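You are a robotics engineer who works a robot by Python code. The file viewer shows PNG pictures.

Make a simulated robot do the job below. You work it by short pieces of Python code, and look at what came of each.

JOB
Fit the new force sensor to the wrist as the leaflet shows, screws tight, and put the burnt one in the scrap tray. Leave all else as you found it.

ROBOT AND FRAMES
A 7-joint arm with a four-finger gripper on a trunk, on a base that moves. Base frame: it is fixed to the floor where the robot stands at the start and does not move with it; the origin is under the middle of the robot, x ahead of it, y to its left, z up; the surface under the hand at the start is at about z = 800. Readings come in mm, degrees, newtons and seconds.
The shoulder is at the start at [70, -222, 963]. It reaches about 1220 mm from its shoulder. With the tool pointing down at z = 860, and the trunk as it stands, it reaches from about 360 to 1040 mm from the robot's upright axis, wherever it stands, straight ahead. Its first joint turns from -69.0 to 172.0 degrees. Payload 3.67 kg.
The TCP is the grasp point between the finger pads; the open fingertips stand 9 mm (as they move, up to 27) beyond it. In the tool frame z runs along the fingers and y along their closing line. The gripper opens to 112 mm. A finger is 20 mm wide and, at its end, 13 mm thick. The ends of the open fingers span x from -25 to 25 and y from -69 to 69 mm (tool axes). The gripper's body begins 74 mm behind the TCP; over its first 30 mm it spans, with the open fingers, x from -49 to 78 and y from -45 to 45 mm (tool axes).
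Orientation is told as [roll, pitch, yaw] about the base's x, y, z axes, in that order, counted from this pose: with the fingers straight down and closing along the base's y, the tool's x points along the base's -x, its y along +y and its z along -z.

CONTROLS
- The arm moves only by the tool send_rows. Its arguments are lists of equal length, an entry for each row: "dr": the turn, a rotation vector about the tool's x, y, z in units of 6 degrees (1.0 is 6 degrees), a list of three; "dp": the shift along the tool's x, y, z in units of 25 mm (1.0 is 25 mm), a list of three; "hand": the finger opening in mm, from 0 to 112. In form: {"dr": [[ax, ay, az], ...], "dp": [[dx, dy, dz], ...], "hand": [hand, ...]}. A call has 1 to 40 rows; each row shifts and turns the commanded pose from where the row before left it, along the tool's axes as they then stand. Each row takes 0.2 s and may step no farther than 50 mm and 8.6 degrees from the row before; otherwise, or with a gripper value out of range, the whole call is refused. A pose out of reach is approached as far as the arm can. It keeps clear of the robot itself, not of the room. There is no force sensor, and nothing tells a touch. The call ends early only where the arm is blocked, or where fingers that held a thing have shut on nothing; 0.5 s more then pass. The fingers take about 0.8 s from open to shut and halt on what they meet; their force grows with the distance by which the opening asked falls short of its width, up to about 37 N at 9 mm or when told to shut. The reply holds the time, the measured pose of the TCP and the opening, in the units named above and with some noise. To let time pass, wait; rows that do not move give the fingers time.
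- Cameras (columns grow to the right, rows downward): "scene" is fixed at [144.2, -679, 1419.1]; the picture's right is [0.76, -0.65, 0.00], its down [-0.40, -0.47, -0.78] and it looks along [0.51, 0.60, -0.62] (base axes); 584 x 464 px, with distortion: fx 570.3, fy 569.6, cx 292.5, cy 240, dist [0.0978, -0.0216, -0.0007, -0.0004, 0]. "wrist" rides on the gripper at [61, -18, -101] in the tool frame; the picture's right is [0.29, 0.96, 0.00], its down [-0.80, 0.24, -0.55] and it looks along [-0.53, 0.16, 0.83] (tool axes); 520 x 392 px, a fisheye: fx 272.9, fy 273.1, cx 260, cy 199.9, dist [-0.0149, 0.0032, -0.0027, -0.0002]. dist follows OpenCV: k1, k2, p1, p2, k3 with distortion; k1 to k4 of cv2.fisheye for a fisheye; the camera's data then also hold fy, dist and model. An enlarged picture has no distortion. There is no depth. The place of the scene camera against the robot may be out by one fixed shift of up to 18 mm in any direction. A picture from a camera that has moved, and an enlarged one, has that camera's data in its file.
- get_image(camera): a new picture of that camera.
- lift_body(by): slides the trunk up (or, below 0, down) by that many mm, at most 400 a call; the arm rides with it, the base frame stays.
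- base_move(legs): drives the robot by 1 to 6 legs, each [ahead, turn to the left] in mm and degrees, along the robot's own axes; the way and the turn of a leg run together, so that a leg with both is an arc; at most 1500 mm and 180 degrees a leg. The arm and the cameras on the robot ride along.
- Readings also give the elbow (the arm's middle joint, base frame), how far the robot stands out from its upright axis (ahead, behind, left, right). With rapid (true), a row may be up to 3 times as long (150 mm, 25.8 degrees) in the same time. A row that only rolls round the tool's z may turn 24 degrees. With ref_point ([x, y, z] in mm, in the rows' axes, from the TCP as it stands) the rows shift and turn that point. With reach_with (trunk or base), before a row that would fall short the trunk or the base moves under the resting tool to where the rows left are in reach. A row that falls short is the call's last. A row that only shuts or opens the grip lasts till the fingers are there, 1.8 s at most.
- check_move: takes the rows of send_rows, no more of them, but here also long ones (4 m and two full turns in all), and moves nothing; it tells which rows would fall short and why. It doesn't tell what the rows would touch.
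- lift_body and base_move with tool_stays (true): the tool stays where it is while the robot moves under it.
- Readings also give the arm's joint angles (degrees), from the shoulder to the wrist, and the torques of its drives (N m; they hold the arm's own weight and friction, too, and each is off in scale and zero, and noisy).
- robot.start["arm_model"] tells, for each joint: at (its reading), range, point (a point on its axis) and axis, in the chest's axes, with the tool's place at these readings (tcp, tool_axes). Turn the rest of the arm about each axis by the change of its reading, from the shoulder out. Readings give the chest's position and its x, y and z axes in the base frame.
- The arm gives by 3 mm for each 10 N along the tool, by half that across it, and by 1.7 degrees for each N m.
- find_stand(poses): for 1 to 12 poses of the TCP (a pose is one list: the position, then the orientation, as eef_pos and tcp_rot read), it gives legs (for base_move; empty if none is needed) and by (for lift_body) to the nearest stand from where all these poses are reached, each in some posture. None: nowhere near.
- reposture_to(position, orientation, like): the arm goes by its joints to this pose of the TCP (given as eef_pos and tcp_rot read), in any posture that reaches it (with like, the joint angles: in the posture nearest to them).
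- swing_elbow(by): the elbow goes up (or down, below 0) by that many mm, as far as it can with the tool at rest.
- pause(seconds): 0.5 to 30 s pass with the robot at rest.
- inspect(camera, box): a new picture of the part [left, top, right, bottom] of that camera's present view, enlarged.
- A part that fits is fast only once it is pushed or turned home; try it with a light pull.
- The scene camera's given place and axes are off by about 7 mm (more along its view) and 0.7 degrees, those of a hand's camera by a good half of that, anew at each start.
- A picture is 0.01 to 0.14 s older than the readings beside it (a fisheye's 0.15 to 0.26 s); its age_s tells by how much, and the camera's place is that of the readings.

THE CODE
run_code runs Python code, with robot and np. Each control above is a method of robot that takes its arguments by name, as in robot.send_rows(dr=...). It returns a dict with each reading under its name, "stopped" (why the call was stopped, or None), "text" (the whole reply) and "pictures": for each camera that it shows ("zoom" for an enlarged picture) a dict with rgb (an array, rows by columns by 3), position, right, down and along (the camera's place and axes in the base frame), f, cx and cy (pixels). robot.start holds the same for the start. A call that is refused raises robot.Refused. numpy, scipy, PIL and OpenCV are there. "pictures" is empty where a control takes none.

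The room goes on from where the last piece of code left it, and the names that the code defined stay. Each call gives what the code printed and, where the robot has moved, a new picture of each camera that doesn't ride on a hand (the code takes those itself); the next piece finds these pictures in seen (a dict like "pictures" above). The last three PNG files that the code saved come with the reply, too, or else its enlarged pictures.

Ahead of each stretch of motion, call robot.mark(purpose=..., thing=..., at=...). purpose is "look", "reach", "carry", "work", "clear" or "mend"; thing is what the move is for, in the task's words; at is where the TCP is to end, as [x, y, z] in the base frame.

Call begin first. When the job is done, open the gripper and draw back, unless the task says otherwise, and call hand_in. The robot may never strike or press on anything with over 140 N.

Request:
begin()

```text
The code runs in /workdir/runs/start0.
time: 0.0
eef_pos: [510.3, 167.5, 968.3]
tcp_rot: [0.0, -0.1, 0.1]
finger_gap: 112.3
joint angles: [163.4, -6.5, 44.1, 110.7, -8.7, -53.2, 49.2]
joint torques: [25.08, 17.46, 2.86, -15.0, 0.25, -0.05, -0.15]
elbow: [241.1, -139.6, 1447.7]
trunk travel left (down, up): [-411.0, 429.0]
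robot x, y, heading: [-5.6, -2.7, -0.2]
stands out: [579.0, 280.0, 300.0, 300.0]
chest position: [-0.1, -0.1, 962.9]
chest axes: [[1.0, 0.0, -0.0001], [0.0, 1.0, 0.0001], [0.0001, -0.0001, 1.0]]
at 0 s; pictures: scene
```

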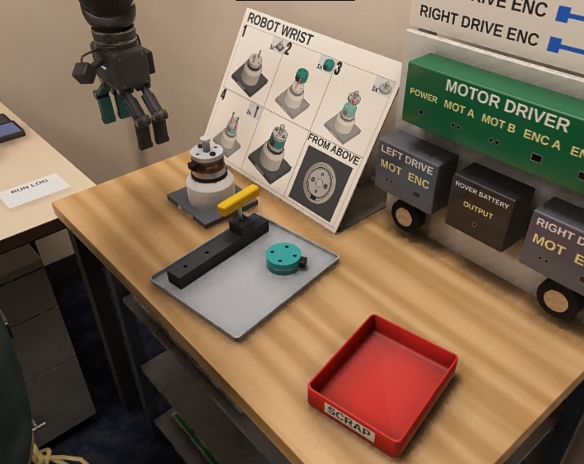

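```python
from PIL import Image
import cv2, json
def save(p,name):
    Image.fromarray(p['rgb'] if isinstance(p,dict) else p).save(name)
print(robot.start.keys())
print(robot.start['arm_model'])
r=robot.inspect(camera='scene',box=[200,0,410,240]); p=r['pictures']['zoom']; print(p['rgb'].shape, r['text']); save(p,'a.png')
r=robot.inspect(camera='scene',box=[155,120,285,240]); save(r['pictures']['zoom'],'b.png')
r=robot.get_image(camera='wrist'); save(r['pictures']['wrist'],'c.png'); print({k:v for k,v in r['pictures']['wrist'].items() if k!='rgb'})
```

```text
dict_keys(['stopped', 'text', 'time', 'eef_pos', 'tcp_rot', 'finger_gap', 'joint angles', 'joint torques', 'elbow', 'trunk travel left (down, up)', 'robot x, y, heading', 'stands out', 'chest position', 'chest axes', 'pictures', 'arm_model'])
{'at': [163.38, -6.51, 44.1, 110.68, -8.69, -53.18, 49.25], 'range': [[-66.0, 170.0], [-23.0, 147.0], [-147.0, 147.0], [2.0, 144.0], [-164.0, 164.0], [-115.0, 115.0], [-172.0, 172.0]], 'point': [[69.9, -136.1, 0.1], [69.9, -221.4, 0.1], [114.2, -203.7, 148.6], [241.9, -137.1, 484.9], [340.5, -31.1, 421.8], [511.0, 167.0, 226.3], [511.0, 167.0, 171.3]], 'axis': [[0.0, -1.0, 0.0001], [0.9582, 0.0, -0.2859], [0.2841, 0.1136, 0.952], [-0.6901, 0.7135, 0.1208], [0.5224, 0.6067, -0.5991], [0.7579, -0.6524, 0.0002], [0.0003, 0.0001, -1.0]], 'slides': [False, False, False, False, False, False, False], 'tcp': [511.1, 167.0, 4.8], 'tool_axes': [[-1.0, -0.0005, -0.0003], [-0.0005, 1.0, 0.0001], [0.0003, 0.0001, -1.0]]}
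(462, 584, 3) 1.96 times; it has an f, cx and cy of its own
{'position': array([ 449.8,  149.6, 1069.8]), 'right': array([-2.890e-01,  9.573e-01,  4.000e-04]), 'down': array([0.7967, 0.2403, 0.5545]), 'along': array([ 0.5308,  0.1606, -0.8321]), 'f': 272.9, 'cx': 260.0, 'cy': 199.9, 'fy': 273.1, 'dist': array([-0.0149,  0.0032, -0.0027, -0.0002]), 'model': 'fisheye', 'age_s': 0.245}
at 0 s; pictures: a.png, b.png, c.png
```

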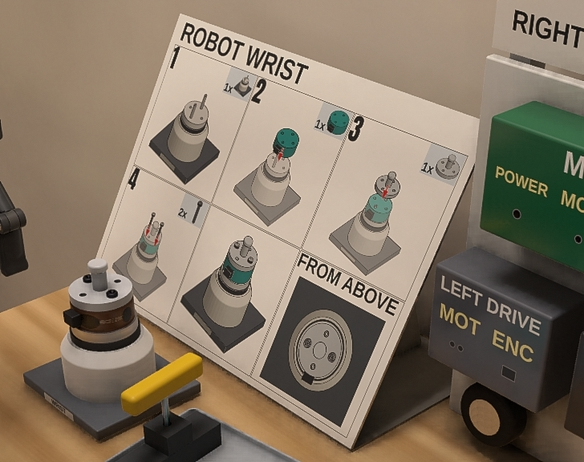

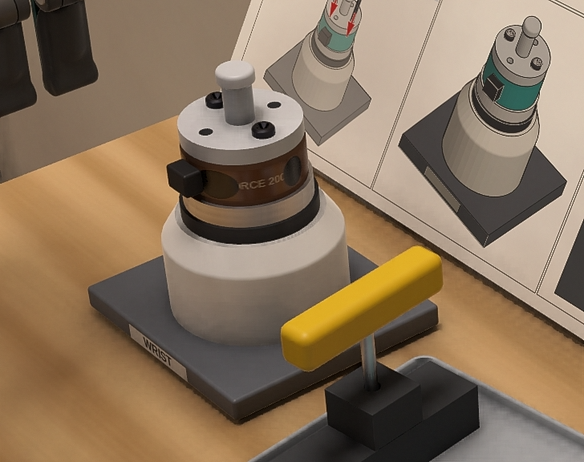

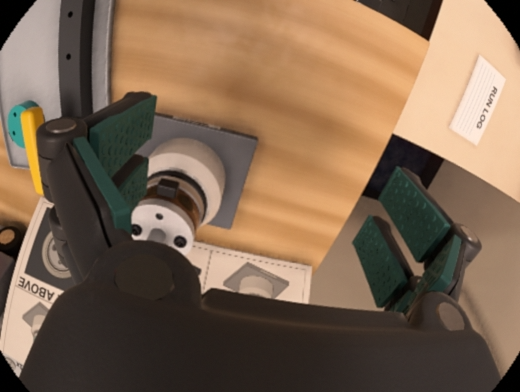

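```python
def zoom(cam,box,name=None):
    r=robot.inspect(camera=cam,box=[float(b) for b in box]); p=r['pictures']['zoom']
    if name: save(p,name)
    return p
ps=[zoom('scene',b) for b in ([220,25,300,105],[260,40,345,125],[315,60,400,145],[200,90,275,165],[240,105,320,185],[285,130,375,230])]
for p in ps: print(p['rgb'].shape)
def tile(ps,n):
    ims=[p['rgb'] if isinstance(p,dict) else p for p in ps]
    h=max(i.shape[0] for i in ims); w=max(i.shape[1] for i in ims)
    out=np.zeros((h*((len(ims)+n-1)//n),w*n,3),np.uint8)
    for k,i in enumerate(ims): out[(k//n)*h:(k//n)*h+i.shape[0],(k%n)*w:(k%n)*w+i.shape[1]]=i
    return out
save(tile(ps[:2],2),'a.png');save(tile(ps[2:4],2),'b.png');save(tile(ps[4:],2),'c.png')
```

```text
(462, 584, 3)
(462, 584, 3)
(462, 584, 3)
(462, 584, 3)
(462, 584, 3)
(462, 584, 3)
at 0 s; pictures: a.png, b.png, c.png
```

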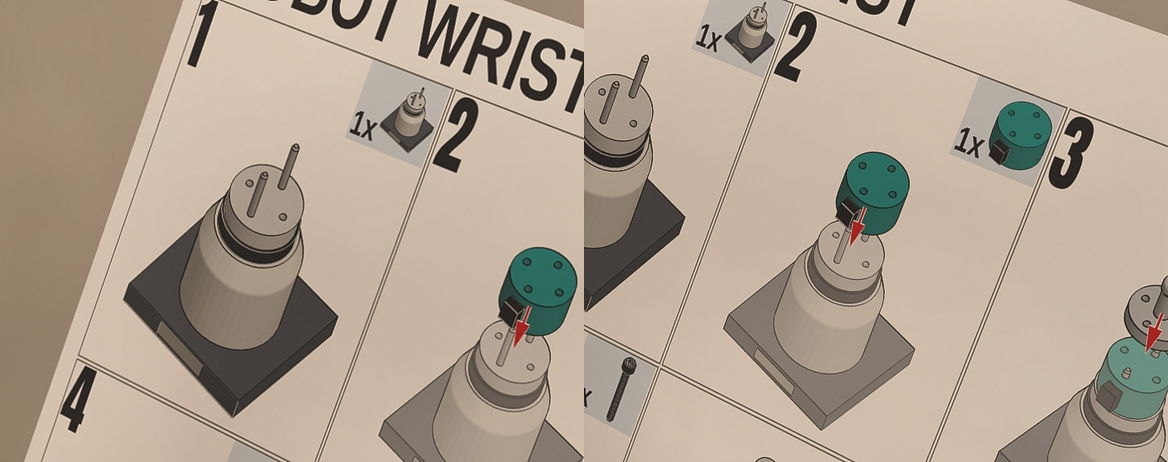

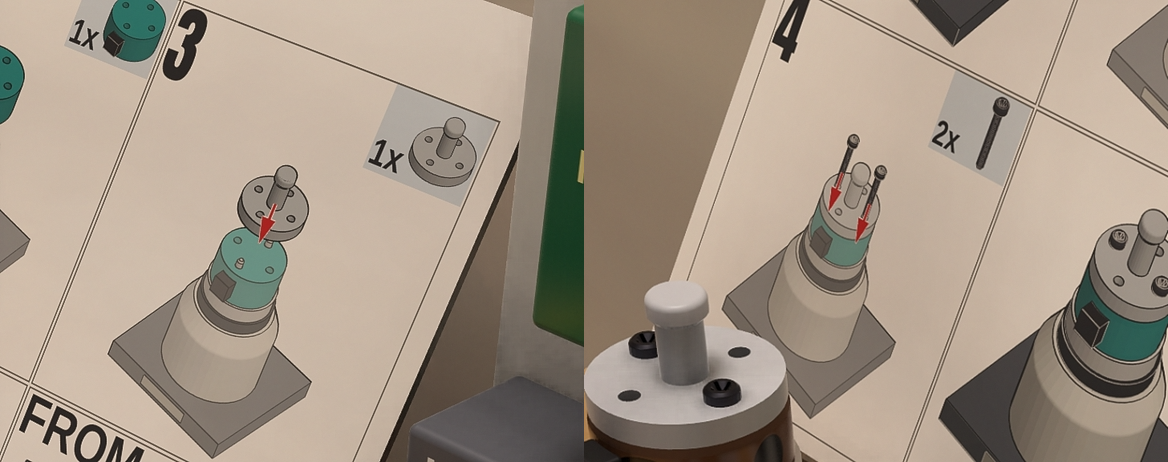

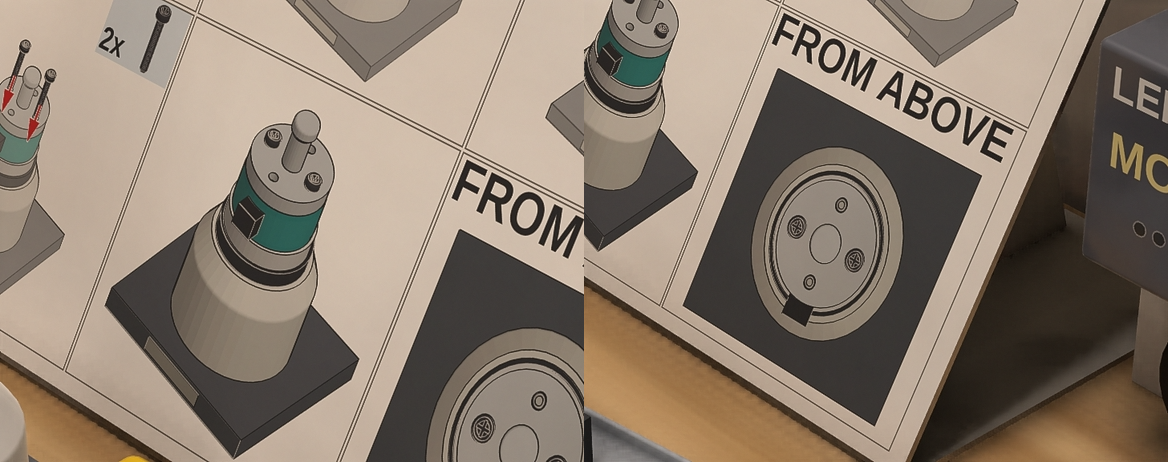

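```python
z1=zoom('scene',[170,130,250,200]); z2=zoom('scene',[205,175,285,250]); z3=zoom('scene',[250,225,325,290]); z4=zoom('scene',[150,215,260,305])
save(tile([z1,z2],2),'a.png'); save(tile([z3,z4],2),'b.png')
w1=zoom('wrist',[115,150,225,270]); w2=zoom('wrist',[0,0,130,200])
save(tile([w1,w2],2),'c.png')
for p in (z1,w1): print({k:v for k,v in p.items() if k!='rgb'},p['rgb'].shape)
```

```text
{'position': array([ 144.2, -679. , 1419.1]), 'right': array([ 0.763 , -0.6464,  0.    ]), 'down': array([-0.4019, -0.4744, -0.7832]), 'along': array([ 0.5063,  0.5976, -0.6217]), 'f': 3773.5, 'cx': 835.1, 'cy': 725.6, 'age_s': 0.103} (462, 584, 3)
{'position': array([ 449.8,  149.6, 1069.8]), 'right': array([-2.890e-01,  9.573e-01,  4.000e-04]), 'down': array([0.7967, 0.2403, 0.5545]), 'along': array([ 0.5308,  0.1606, -0.8321]), 'f': 1042.2, 'cx': 643.1, 'cy': 214.2, 'age_s': 0.245} (520, 520, 3)
at 0 s; pictures: a.png, b.png, c.png
```

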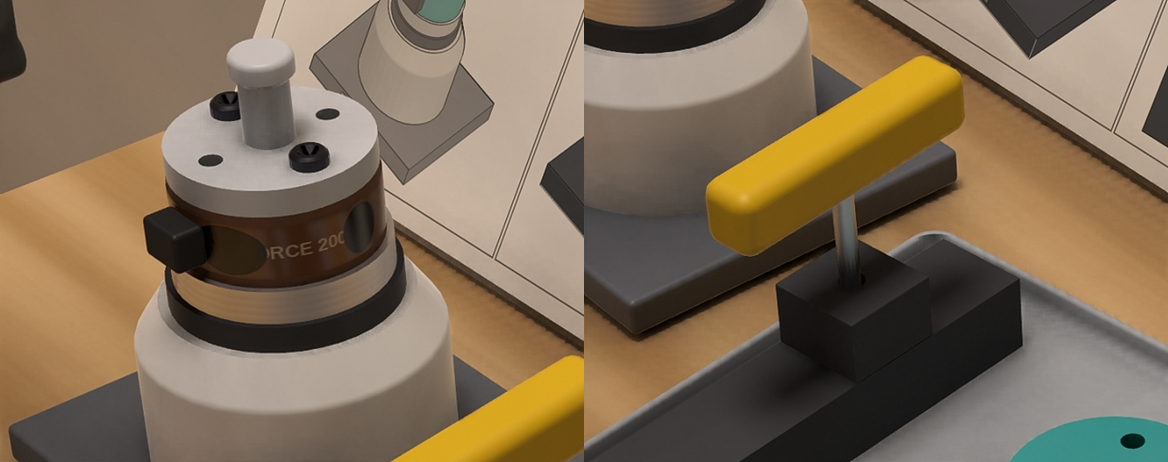

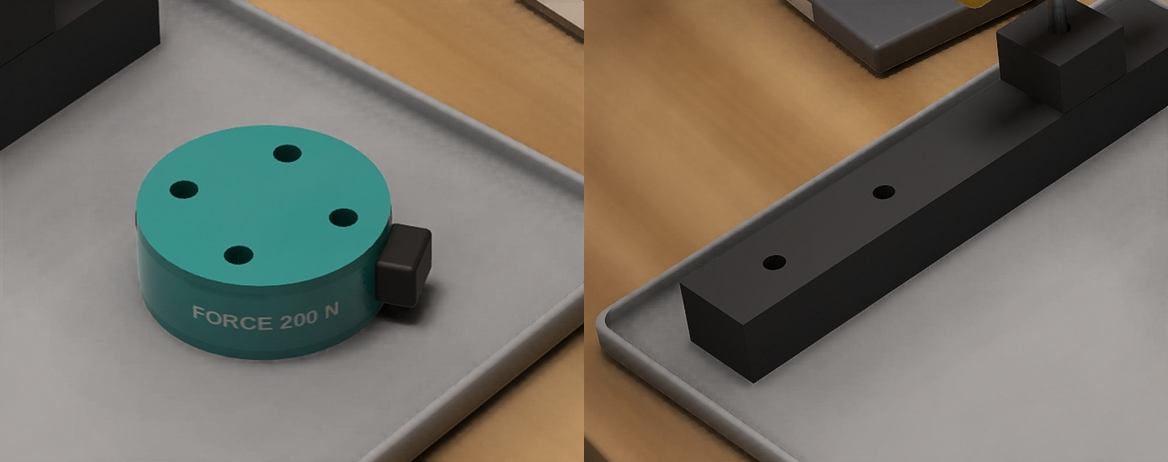

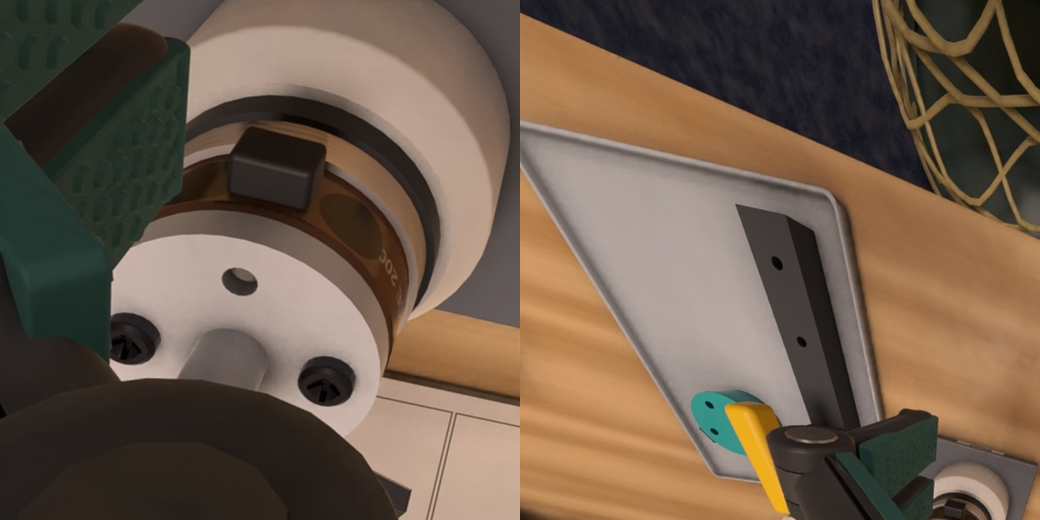

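```python
from scipy.spatial.transform import Rotation as Rot
from scipy.optimize import least_squares
g1=zoom('scene',[65,40,185,160]); save(g1,'a.png')
g2=zoom('wrist',[340,150,490,330]); g3=zoom('wrist',[30,80,190,260]); save(tile([g3,g2],2),'b.png')
R0=np.diag([-1.,1,-1])
def Rof(rpy): return Rot.from_euler('xyz',rpy,degrees=True).as_matrix()@R0
def ray(p,u,v):
    fy=p.get('fy',p['f'])
    if 'dist' in p:
        K=np.array([[p['f'],0,p['cx']],[0,fy,p['cy']],[0,0,1]])
        pt=np.array([[[u,v]]],float)
        if p.get('model')=='fisheye': x,y=cv2.fisheye.undistortPoints(pt,K,np.array(p['dist'],float))[0,0]
        else: x,y=cv2.undistortPoints(pt,K,np.array(p['dist'],float))[0,0]
    else: x,y=(u-p['cx'])/p['f'],(v-p['cy'])/fy
    d=x*p['right']+y*p['down']+p['along']; return np.array(p['position'],float),d/np.linalg.norm(d)
def onz(p,u,v,z):
    o,d=ray(p,u,v); return o+d*(z-o[2])/d[2]
def tri(rs):
    A=np.zeros((3,3));b=np.zeros(3)
    for o,d in rs:
        M=np.eye(3)-np.outer(d,d);A+=M;b+=M@o
    x=np.linalg.solve(A,b)
    return x,[round(float(np.linalg.norm(np.cross(x-o,d))),2) for o,d in rs]
np.set_printoptions(precision=2,suppress=True)
print('screwR',tri([ray(z1,309,152),ray(w1,128,343)]))
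print('screwL',tri([ray(z1,228,100),ray(w1,325,386)]))
print('pin front',tri([ray(z1,210,160),ray(w1,240,281)]))
print('h1',tri([ray(z4,774-584,262),ray(w2,777-520,263)]))
print('h2',tri([ray(z4,883-584,192),ray(w2,801-520,342)]))
print('sens hole',tri([ray(z3,238,255),ray(w2,710-520,404)]),tri([ray(z3,343,217),ray(w2,714-520,432)]))
```

```text
screwR (array([611.12,  90.48, 910.12]), [0.07, 0.07])
screwL (array([611.19, 129.75, 909.68]), [0.55, 0.55])
pin front (array([591.83, 109.79, 906.43]), [0.15, 0.15])
h1 (array([452.98, -47.79, 823.9 ]), [3.32, 3.32])
h2 (array([498.19, -41.71, 823.95]), [2.53, 2.53])
sens hole (array([ 575.57, -135.25,  822.89]), [3.12, 3.12]) (array([ 602.73, -140.95,  823.66]), [2.27, 2.27])
at 0 s; pictures: a.png, b.png
```

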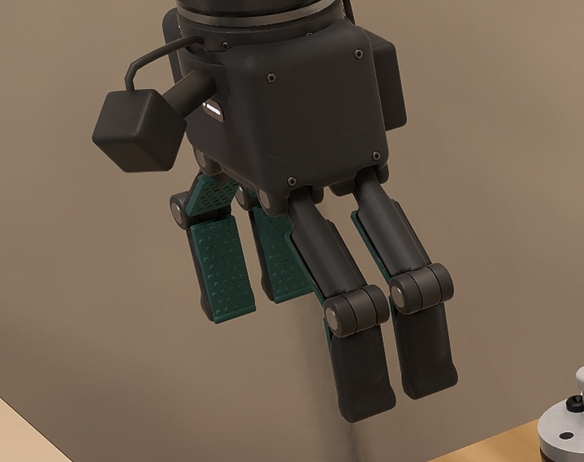

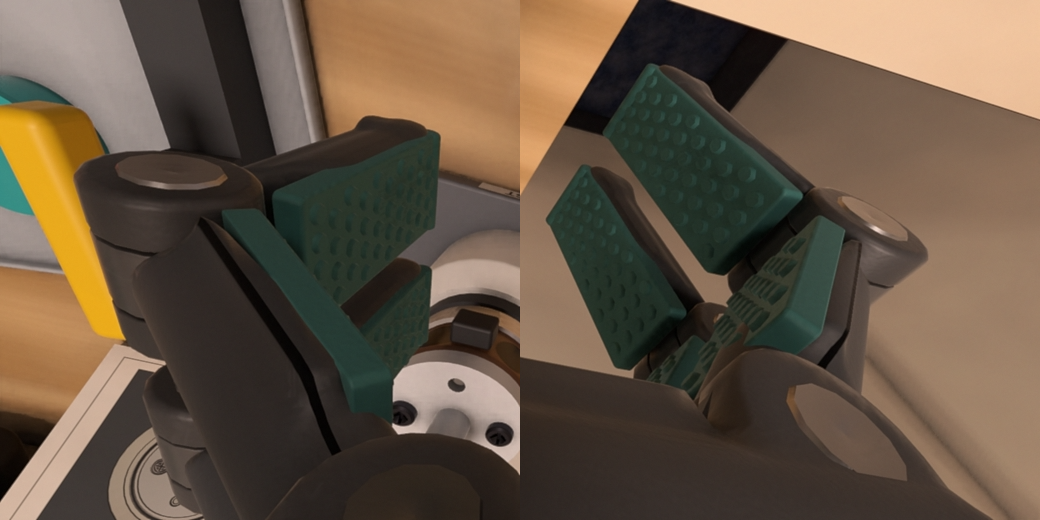

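```python
for i in range(5):
    r=robot.get_image(camera='wrist'); p=r['pictures']['wrist']
    print([k for k in r.keys()] if i==0 else '', r.get('eef_pos'), r.get('tcp_rot'), p['position'], np.round(p['along'],4).tolist(), np.round(p['right'],4).tolist())
print(r['text'])
def proj(p,X):
    X=np.atleast_2d(X)-p['position']; c=np.c_[X@p['right'],X@p['down'],X@p['along']]
    fy=p.get('fy',p['f'])
    if 'dist' in p:
        K=np.array([[p['f'],0,p['cx']],[0,fy,p['cy']],[0,0,1]])
        if p.get('model')=='fisheye': return cv2.fisheye.projectPoints(c[None].astype(float),np.zeros(3),np.zeros(3),K,np.array(p['dist'],float))[0].reshape(-1,2)
        return cv2.projectPoints(c.astype(float),np.zeros(3),np.zeros(3),K,np.array(p['dist'],float))[0].reshape(-1,2)
    return np.c_[p['f']*c[:,0]/c[:,2]+p['cx'],fy*c[:,1]/c[:,2]+p['cy']]
P0=np.array(robot.start['eef_pos']);Rs=Rof(robot.start['tcp_rot'])
for y in (-56,56):
    pts=np.array([[x,y,9] for x in (25,5,-5,-25)])@Rs.T+P0
    print(y,proj(g3 if y<0 else g2,pts).tolist(),proj(g1,pts).tolist())
S0=robot.get_image(camera='scene')['pictures']['scene']
for n,(u,v,z) in dict(scrapA=(373,315,830),scrapB=(458,356,830),scrapC=(398,441,830),scrapD=(307,386,830),trayA=(151,278,806),trayB=(238,339,806),trayC=(340,256,806),leafR=(334,233,800),tabc=(52,203,800)).items(): print(n,onz(S0,u,v,z))
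```

```text
['stopped', 'text', 'taken', 'pictures'] None None [ 449.8  149.6 1069.8] [0.5308, 0.1606, -0.8321] [-0.289, 0.9573, 0.0004]
 None None [ 449.8  149.6 1069.8] [0.5308, 0.1606, -0.8321] [-0.289, 0.9573, 0.0004]
 None None [ 449.8  149.6 1069.8] [0.5308, 0.1606, -0.8321] [-0.289, 0.9573, 0.0004]
 None None [ 449.8  149.6 1069.8] [0.5308, 0.1606, -0.8321] [-0.289, 0.9573, 0.0004]
 None None [ 449.8  149.6 1069.8] [0.5308, 0.1606, -0.8321] [-0.289, 0.9573, 0.0004]
taken
-56 [[425.48403015627116, 145.2542499657571], [420.9855931006138, 235.35756468057616], [419.0325816261968, 274.47621974761745], [415.5994390165341, 343.2417765825754]] [[335.92015749291227, 405.7584618145493], [378.356315753751, 390.570113656323], [399.23382025294904, 383.097834826093], [440.3257091149346, 368.3906148492335]]
56 [[97.6288842193685, 68.5847902633989], [54.75998387063666, 136.16493122740846], [35.78391280612598, 166.07952075619298], [1.875425985315104, 219.5341300553667]] [[214.35807597146527, 311.85211585088285], [255.2016681698966, 298.61409675598185], [275.31729608233456, 292.0943208969672], [314.9513645972478, 279.24832651772675]]
scrapA [ 600.27 -317.68  830.  ]
scrapB [ 631.15 -439.83  830.  ]
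scrapC [ 477.26 -471.86  830.  ]
scrapD [ 447.74 -348.81  830.  ]
trayA [409.54 -18.73 806.  ]
trayB [ 438.91 -211.93  806.  ]
trayC [ 676.18 -173.73  806.  ]
leafR [ 717.43 -116.21  800.  ]
tabc [377.62 291.   800.  ]
at 0 s; pictures: none, as the robot has not moved
```

```python
def abovexy(p,u,v,xy):
    o,d=ray(p,u,v); t=((np.array(xy[:2])-o[:2])@d[:2])/(d[:2]@d[:2]); return o+t*d
c=onz(z2,857-584,381,824); print('block bottom corner',c, 'top',abovexy(z2,851-584,326,c))
zt=abovexy(z2,851-584,326,c)[2]
for uv in [(779,282),(851,326),(928,275),(850,281)]: print(onz(z2,uv[0]-584,uv[1],zt))
sh=onz(z2,850-584,281,zt)
print('handle top centre',abovexy(z2,835-584,133,sh))
print('bar corners',[onz(z4,u-584,v,824) for u,v in [(680,283),(745,324)]],onz(z2,1020-584,279,824), abovexy(z4,753-584,382,onz(z4,745-584,324,824)))
zh=abovexy(z2,835-584,133,sh)[2]
print('handle',[onz(z2,u-584,v,zh) for u,v in [(705,182),(747,211),(964,76),(922,52)]])
W=[611.2,110]
print('knob top',abovexy(z1,260,55,W),'flange top',abovexy(z1,269,137,W))
print('flange edges',onz(z1,161,143,906),onz(z1,378,131,906))
print('knob edges',onz(z1,226,58,935),onz(z1,294,55,935),onz(z1,243,138,906),onz(z1,295,135,906))
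e=onz(z1,275,190,906); print(e,[abovexy(z1,u,v,e)[2] for u,v in [(277,217),(285,287),(288,323),(291,352)]])
print('sensor',[onz(z3,u,v,823) for u,v in [(183,189),(287,153),(343,217),(238,255),(136,205),(391,200)]])
print('leaflet corners',onz(S0,334,233,800))
```

```text
block bottom corner [569.32 -45.32 824.  ] top [568.83 -45.   842.99]
[565.57 -15.99 842.99]
[568.83 -45.   842.99]
[598.85 -39.93 842.99]
[580.76 -28.25 842.99]
handle top centre [579.74 -27.57 892.18]
bar corners [array([429.21, -37.81, 824.  ]), array([434.56, -66.77, 824.  ])] [632.67 -37.32 824.  ] [434.13 -66.57 800.14]
handle [array([540.32, -24.08, 892.18]), array([541.18, -41.97, 892.18]), array([622.93, -27.88, 892.18]), array([621.46, -10.86, 892.18])]
knob top [610.84 110.21 931.15] flange top [610.91 110.17 906.18]
flange edges [586.88 126.66 906.  ] [635.59  93.97 906.  ]
knob edges [599.35 108.43 935.  ] [614.05  98.14 935.  ] [605.37 114.56 906.  ] [617.08 106.78 906.  ]
[596.55  85.7  906.  ] [np.float64(897.7290096927683), np.float64(875.8100474310291), np.float64(864.3371621295612), np.float64(854.9615442934165)]
sensor [array([ 584.47, -107.83,  823.  ]), array([ 611.19, -113.22,  823.  ]), array([ 606.1 , -139.32,  823.  ]), array([ 579.33, -134.14,  823.  ]), array([ 572.64, -105.36,  823.  ]), array([ 618.46, -141.83,  823.  ])]
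leaflet corners [ 717.43 -116.21  800.  ]
at 0 s; pictures: none, as the robot has not moved
```

```python
class St: pass
st=St(); st.p=np.array([510.6,167.5,968.5]); st.R=Rof([0,0,0]); st.yaw=0.; st.hand=112.; st.last=robot.start; st.log=[]
def rows_from(poses,p=None,R=None):
    p=st.p.copy() if p is None else p; R=st.R.copy() if R is None else R
    dr=[];dp=[];hd=[]
    for (q,Q,h) in poses:
        dp.append((R.T@(q-p)/25).tolist()); dr.append((np.degrees(Rot.from_matrix(R.T@Q).as_rotvec())/6).tolist()); hd.append(float(h)); p=q;R=Q
    return dict(dr=dr,dp=dp,hand=hd)
def show(r):
    print('t',r['time'],'pos',r['eef_pos'],'rot',r['tcp_rot'],'gap',r['finger_gap'],'stopped',r['stopped'],'| cmd',np.round(st.p,1).tolist(),round(st.yaw,1),'err',np.round(np.array(r['eef_pos'])-st.p,1).tolist())
    print('   q',r['joint angles'],'tau',r['joint torques'],'chest',r['chest position'])
def send(states,quiet=False):
    # states: rows of x,y,z,yaw,hand
    for i in range(0,len(states),40):
        S=states[i:i+40]
        poses=[(np.array(s[:3],float),Rof([st.tilt[0],st.tilt[1],0])@R0@Rof([0,0,s[3]]),s[4]) for s in S]
        r=robot.send_rows(**rows_from(poses))
        st.p,st.R,st.hand=poses[-1]; st.yaw=float(S[-1][3]); st.last=r; st.log.append((st.p.copy(),st.yaw,{k:v for k,v in r.items() if k!='pictures'}))
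        if not quiet or r['stopped']: show(r)
        if r['stopped']: print(r['text']); raise RuntimeError('stopped')
    return r
st.tilt=[0.,0.]
def plan(wps,v=35.,w=8.,blend=True,minrows=2):
    # wps: list of (x,y,z,yaw,hand); smooth start and stop, corners rounded
    P=np.array([[*st.p,st.yaw,st.hand]]+[list(x) for x in wps],float)
    d=np.diff(P,axis=0); L=np.maximum(np.maximum(np.linalg.norm(d[:,:3],axis=1)/v,np.abs(d[:,3])/w),0.05)
    s=np.r_[0,np.cumsum(L)]; T=s[-1]
    n=max(minrows,int(np.ceil(T+1.2)))
    vel=np.minimum(1,np.minimum((np.arange(n)+1)*0.45,(n-np.arange(n))*0.45)); 
    while vel.sum()<T: n+=1; vel=np.minimum(1,np.minimum((np.arange(n)+1)*0.45,(n-np.arange(n))*0.45))
    u=np.cumsum(vel)/vel.sum()*T
    return np.array([np.interp(u,s,P[:,k]) for k in range(5)]).T
def go(*wps,v=35.,w=8.,quiet=False,minrows=2): return send(plan(wps,v,w,minrows=minrows),quiet)
views={}
def snap(name,cam='wrist'):
    p=robot.get_image(camera=cam)['pictures'][cam]; p['read']=(st.last['eef_pos'],st.last['tcp_rot']); p['cam']=cam; p['cmd']=(st.p.copy(),st.R.copy()); views[name]=p; return p
def zat(cam,X,half,name=None):
    # enlarged picture round the 3D point X, half = half width in pixels of the plain picture
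    p=robot.get_image(camera=cam)['pictures'][cam]; u,v=proj(p,np.array(X,float))[0]; H,Wd=p['rgb'].shape[:2]
    hv=half*(0.79 if cam=='scene' else 1)
    b=[max(0,u-half),max(0,v-hv),min(Wd,u+half),min(H,v+hv)]
    z=zoom(cam,b); z['read']=(st.last['eef_pos'],st.last['tcp_rot']); z['cam']=cam; z['cmd']=(st.p.copy(),st.R.copy())
    if name: views[name]=z
    return z
snap('v0'); zat('wrist',[611,110,906],42,'v0_fl'); zat('wrist',[475,-45,824],36,'v0_bar'); zat('wrist',[595,-124,823],30,'v0_se')
robot.mark(purpose='reach',thing='screwdriver',at=[581,-28,893])
go((535,100,985,3,112))
snap('v1'); zat('wrist',[611,110,906],48,'v1_fl'); zat('wrist',[475,-45,824],40,'v1_bar')
save(views['v1'],'a.png'); save(tile([views['v1_fl'],views['v1_bar']],2),'b.png')
print({k:v for k,v in views['v1'].items() if k!='rgb'})
```

```text
t 1.3 pos [534.4, 99.9, 983.4] rot [0.4, 0.0, 3.0] gap 112.3 stopped None | cmd [535.0, 100.0, 985.0] 3.0 err [-0.6, -0.1, -1.6]
   q [161.8, 1.6, 42.1, 113.0, -15.9, -55.2, 46.6] tau [27.57, 11.1, 4.8, -14.93, 0.32, -0.24, -0.09] chest [-0.1, -0.1, 962.6]
{'position': array([ 475.3,   77.9, 1085. ]), 'right': array([-0.34,  0.94,  0.01]), 'down': array([0.78, 0.28, 0.56]), 'along': array([ 0.52,  0.19, -0.83]), 'f': 272.9, 'cx': 260.0, 'cy': 199.9, 'fy': 273.1, 'dist': array([-0.01,  0.  , -0.  , -0.  ]), 'model': 'fisheye', 'age_s': 0.241, 'read': ([534.4, 99.9, 983.4], [0.4, 0.0, 3.0]), 'cam': 'wrist', 'cmd': (array([535., 100., 985.]), array([[-1.  , -0.05,  0.  ],
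       [-0.05,  1.  ,  0.  ],
       [ 0.  ,  0.  , -1.  ]]))}
at 1 s; pictures: scene, a.png, b.png
```

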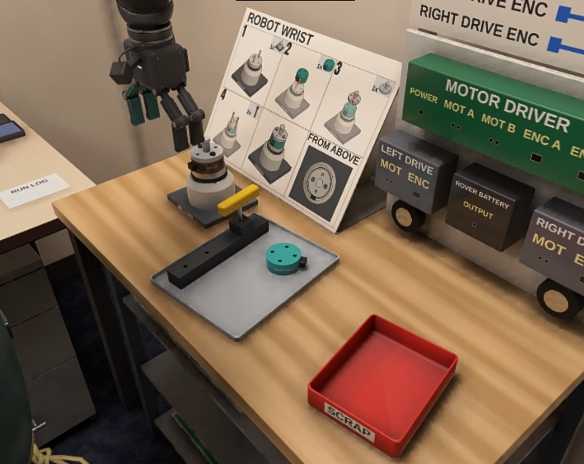

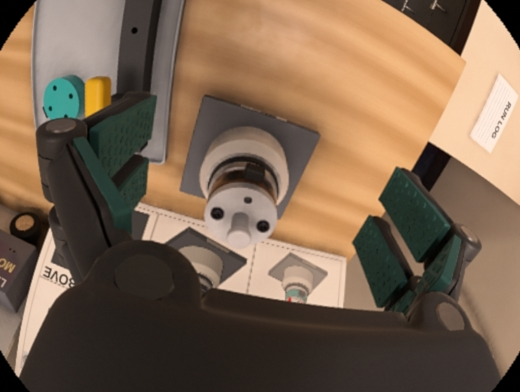

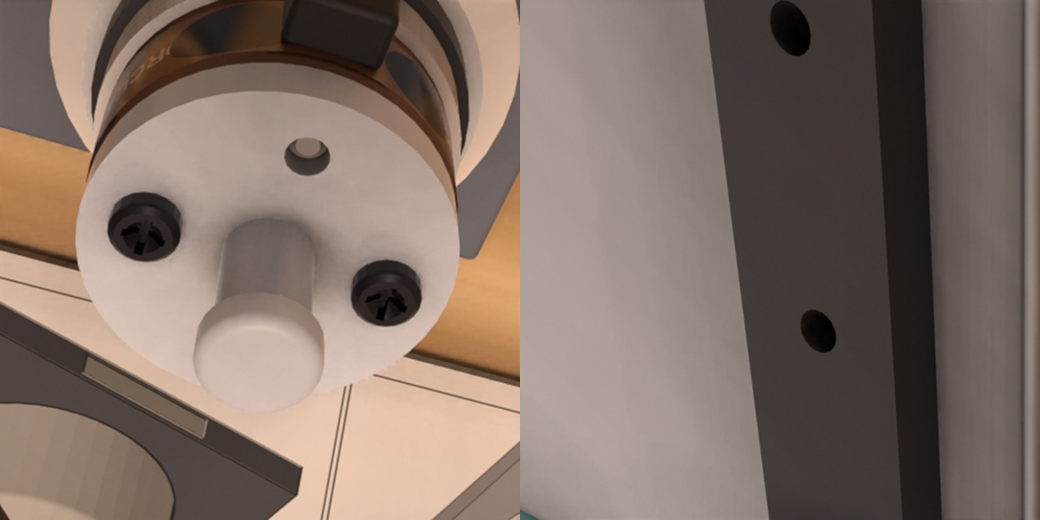

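```python
def gam(p,g=0.5,sc=1):
    im=p['rgb'] if isinstance(p,dict) else p
    im=(255*(im/255.)**g).astype(np.uint8)
    return cv2.resize(im,None,fx=sc,fy=sc,interpolation=cv2.INTER_CUBIC) if sc!=1 else im
def topview(p,c,half,res=0.05):
    # rectified view on the plane z=c[2]; up = +x, left = +y
    n=int(2*half/res); a=(np.arange(n)-n/2+0.5)*res
    X=np.stack([np.repeat(c[0]-a,n),np.tile(c[1]-a,n),np.full(n*n,c[2])],1)
    uv=proj(p,X).astype(np.float32).reshape(n,n,2)
    return cv2.remap(p['rgb'],uv[...,0],uv[...,1],cv2.INTER_CUBIC)
a=zat('wrist',[611,90.5,910],16,'v1_sR'); b=zat('wrist',[611,129.7,910],16,'v1_sL')
print(a['f'])
sa=zat('scene',[611,90.5,910],12,'s_sR'); sb=zat('scene',[611,129.7,910],12,'s_sL')
save(tile([gam(a),gam(b),gam(sa),gam(sb)],2),'a.png')
save(tile([gam(topview(a,[611,90.5,910],10)),gam(topview(b,[611,129.7,910],10)),gam(topview(sa,[611,90.5,910],10)),gam(topview(sb,[611,129.7,910],10))],2),'b.png')
zat('wrist',[595,-124,823],30,'v1_se'); zat('wrist',[611,110,812],85,'v1_base')
zat('scene',[535,100,1030],60,'s1_grip')
save(tile([views['v1_se'],views['v1_base']],2),'c.png')
def camR(p): return np.array([p['right'],p['down'],p['along']]).T
for k in ('v0','v1'):
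    p=views[k]; Rr=Rof(p['read'][1]); print(Rr.T@(p['position']-p['read'][0]), np.round(Rr.T@camR(p),4).T.tolist())
```

```text
1939.8
[  60.35  -17.79 -101.61] [[0.2873, 0.9578, -0.0009], [-0.7981, 0.2389, -0.5531], [-0.5296, 0.1597, 0.833]]
[  60.17  -18.17 -101.73] [[0.2864, 0.9581, 0.0013], [-0.7978, 0.2392, -0.5534], [-0.5306, 0.1574, 0.8328]]
at 1 s; pictures: a.png, b.png, c.png
```

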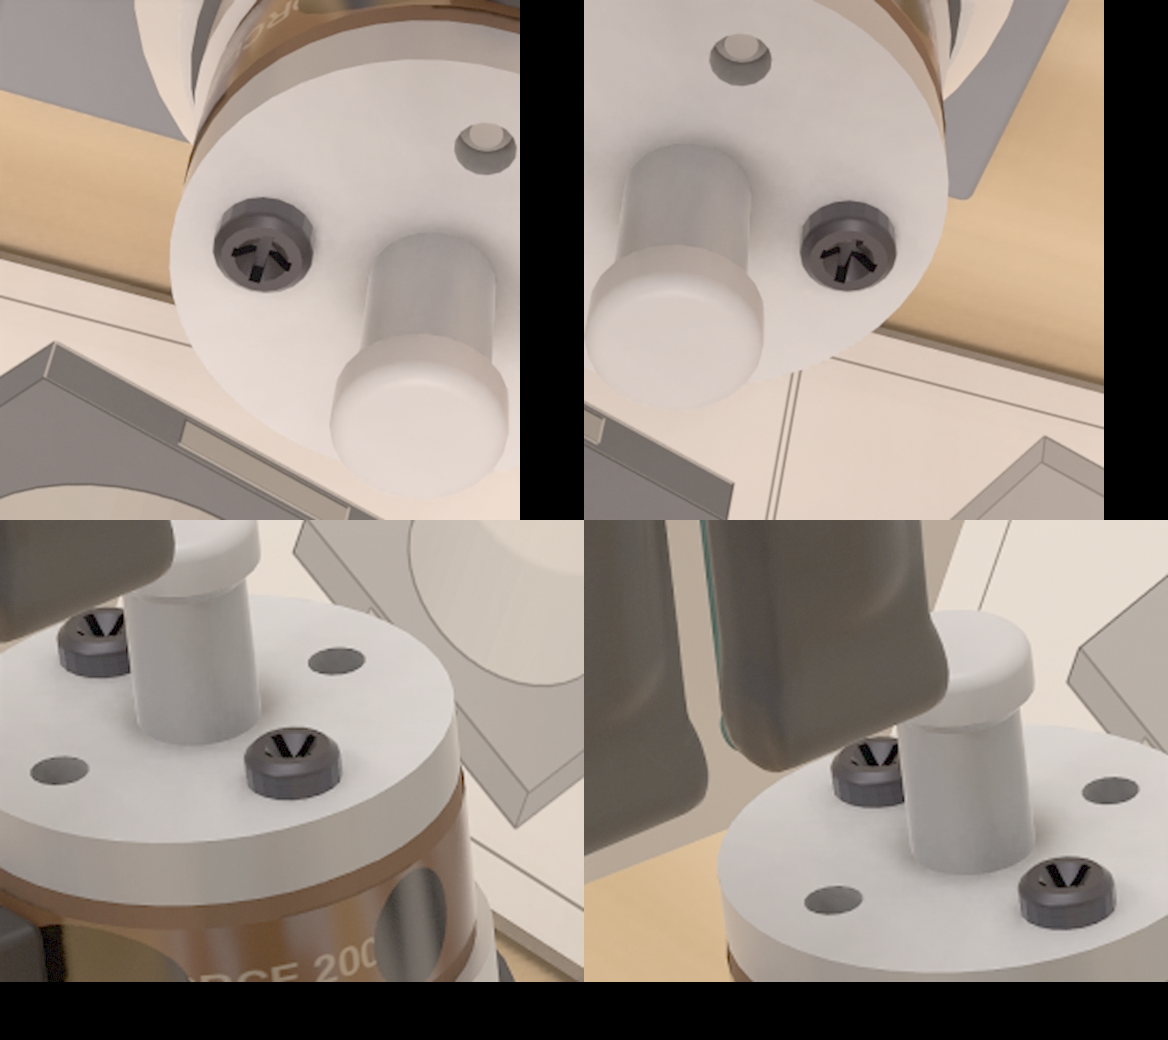

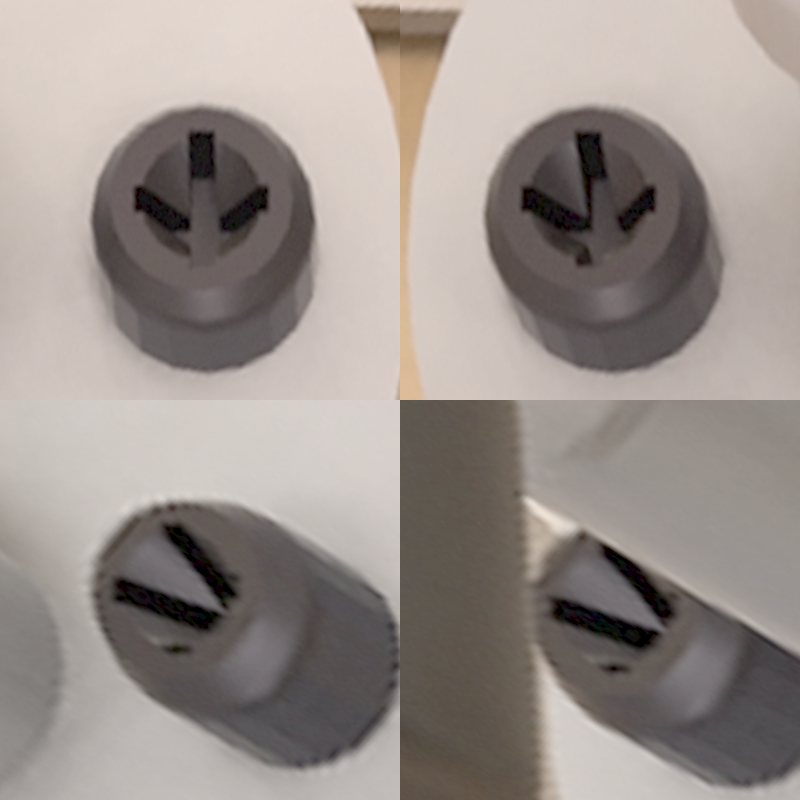

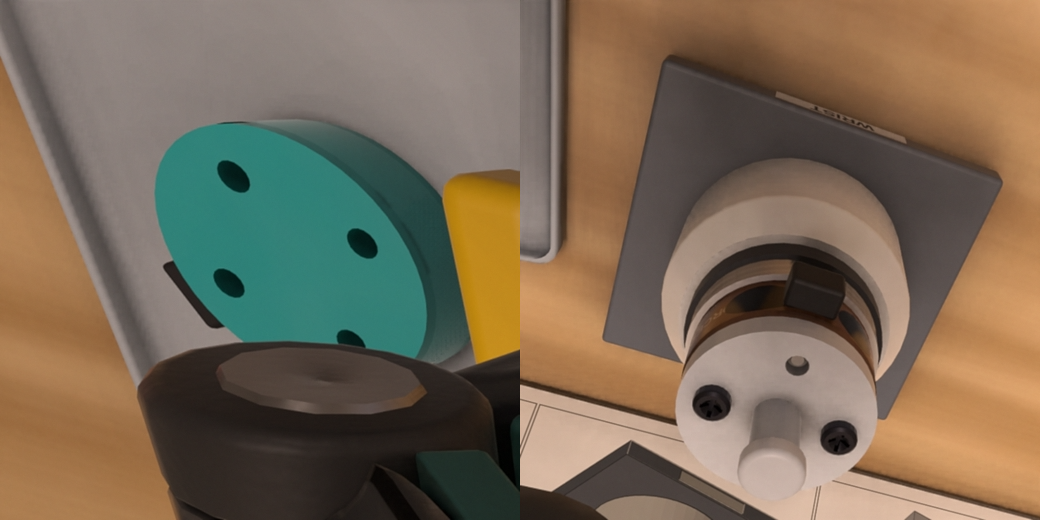

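```python
go((556,10,968,7,100))
snap('v2'); zat('wrist',[611,110,906],48,'v2_fl'); zat('wrist',[480,-45,824],40,'v2_bar'); zat('wrist',[595,-124,823],36,'v2_se'); zat('wrist',[581,-28,870],65,'v2_dr')
save(views['v2'],'a.png'); save(tile([views['v2_fl'],views['v2_bar'],views['v2_se'],views['v2_dr']],2),'b.png')
```

```text
t 2.5 pos [556.0, 9.2, 966.8] rot [0.0, 0.0, 6.9] gap 101.7 stopped None | cmd [556.0, 10.0, 968.0] 7.0 err [0.0, -0.8, -1.2]
   q [161.1, 8.6, 36.2, 117.2, -22.1, -54.2, 39.5] tau [28.24, 4.24, 6.5, -14.48, 0.25, -0.13, -0.01] chest [-0.2, -0.3, 962.4]
at 3 s; pictures: scene, a.png, b.png
```

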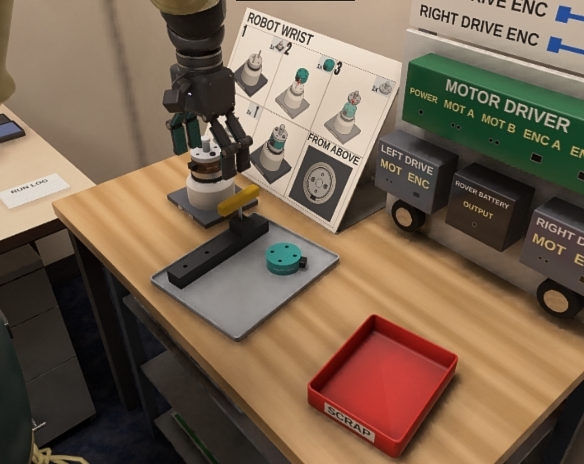

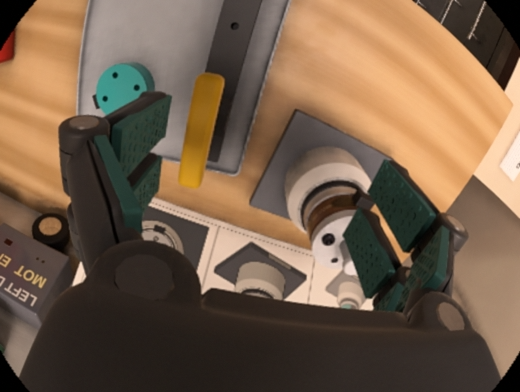

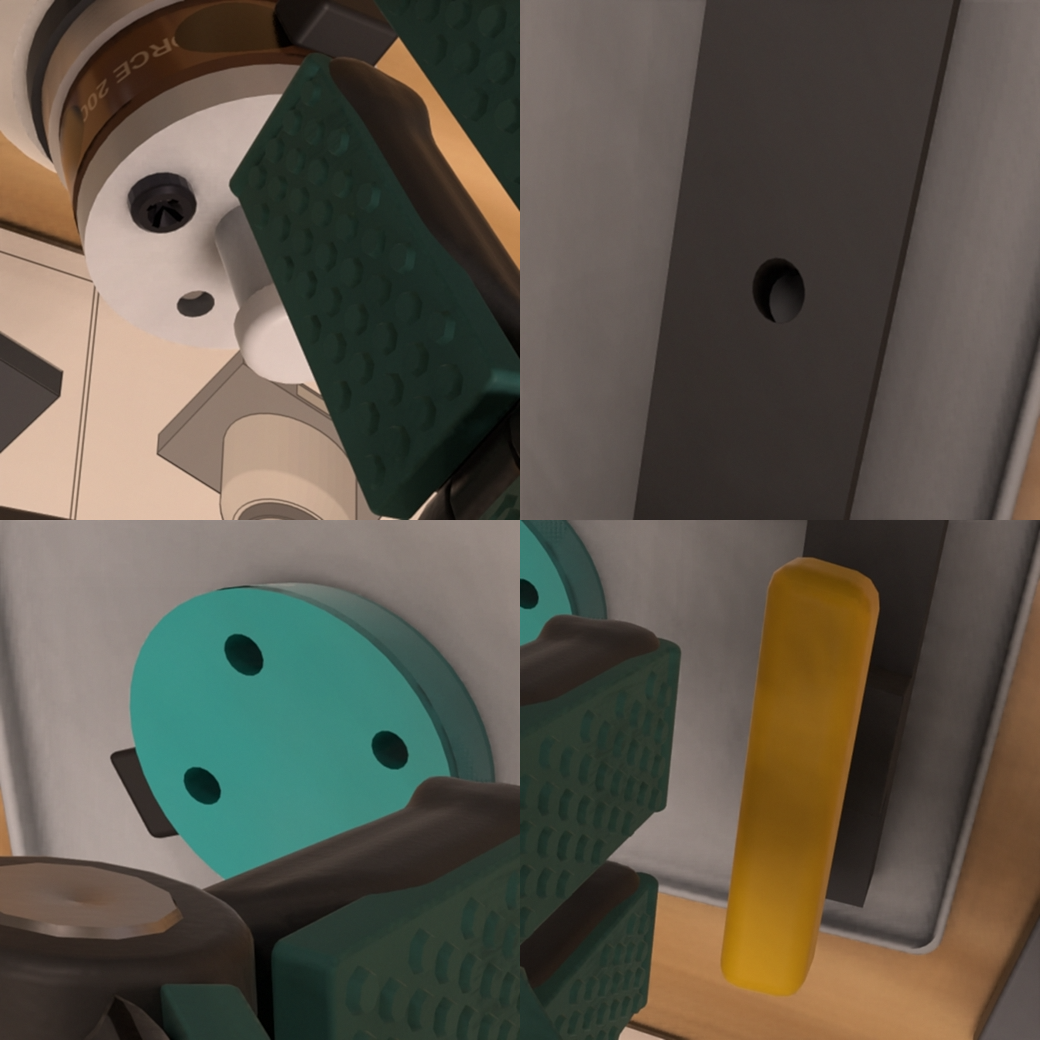

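```python
def mount_nom():
    ts=[];Rs_=[]; done=set()
    for k,p in views.items():
        if p['cam']!='wrist': continue
        key=tuple(p['read'][0])
        if key in done: continue
        done.add(key); Rr=Rof(p['read'][1]); ts.append(Rr.T@(p['position']-p['read'][0])); Rs_.append(Rr.T@camR(p))
    return np.mean(ts,0),Rot.from_matrix(np.array(Rs_)).mean().as_matrix(),np.std(ts,0),len(ts)
tm,Rm,sd,n=mount_nom(); print(tm,sd,n)
def toolpose(p):
    Rt=Rot.from_matrix(camR(p)).as_matrix()@Rm.T; return p['position']-Rt@tm,Rt
Pt,Rt=toolpose(views['v2'])
ims=[]
for y in (-51,51):
    for x in (15,-15):
        z=zat('wrist',Pt+Rt@np.array([x,y,8]),34,f'v2_pad{x}_{y}'); ims.append(gam(z,0.6))
save(tile(ims,2),'a.png')
z=zat('scene',Pt+[0,0,10],50,'s2_grip'); save(gam(z,0.6,2),'b.png')
zat('wrist',[730,20,835],75,'v2_leaf'); zat('scene',[730,-20,850],65,'s_leaf')
save(tile([views['v2_leaf'],views['s_leaf']],2),'c.png')
```

```text
[  60.64  -18.21 -101.61] [0.54 0.35 0.09] 3
at 3 s; pictures: a.png, b.png, c.png
```

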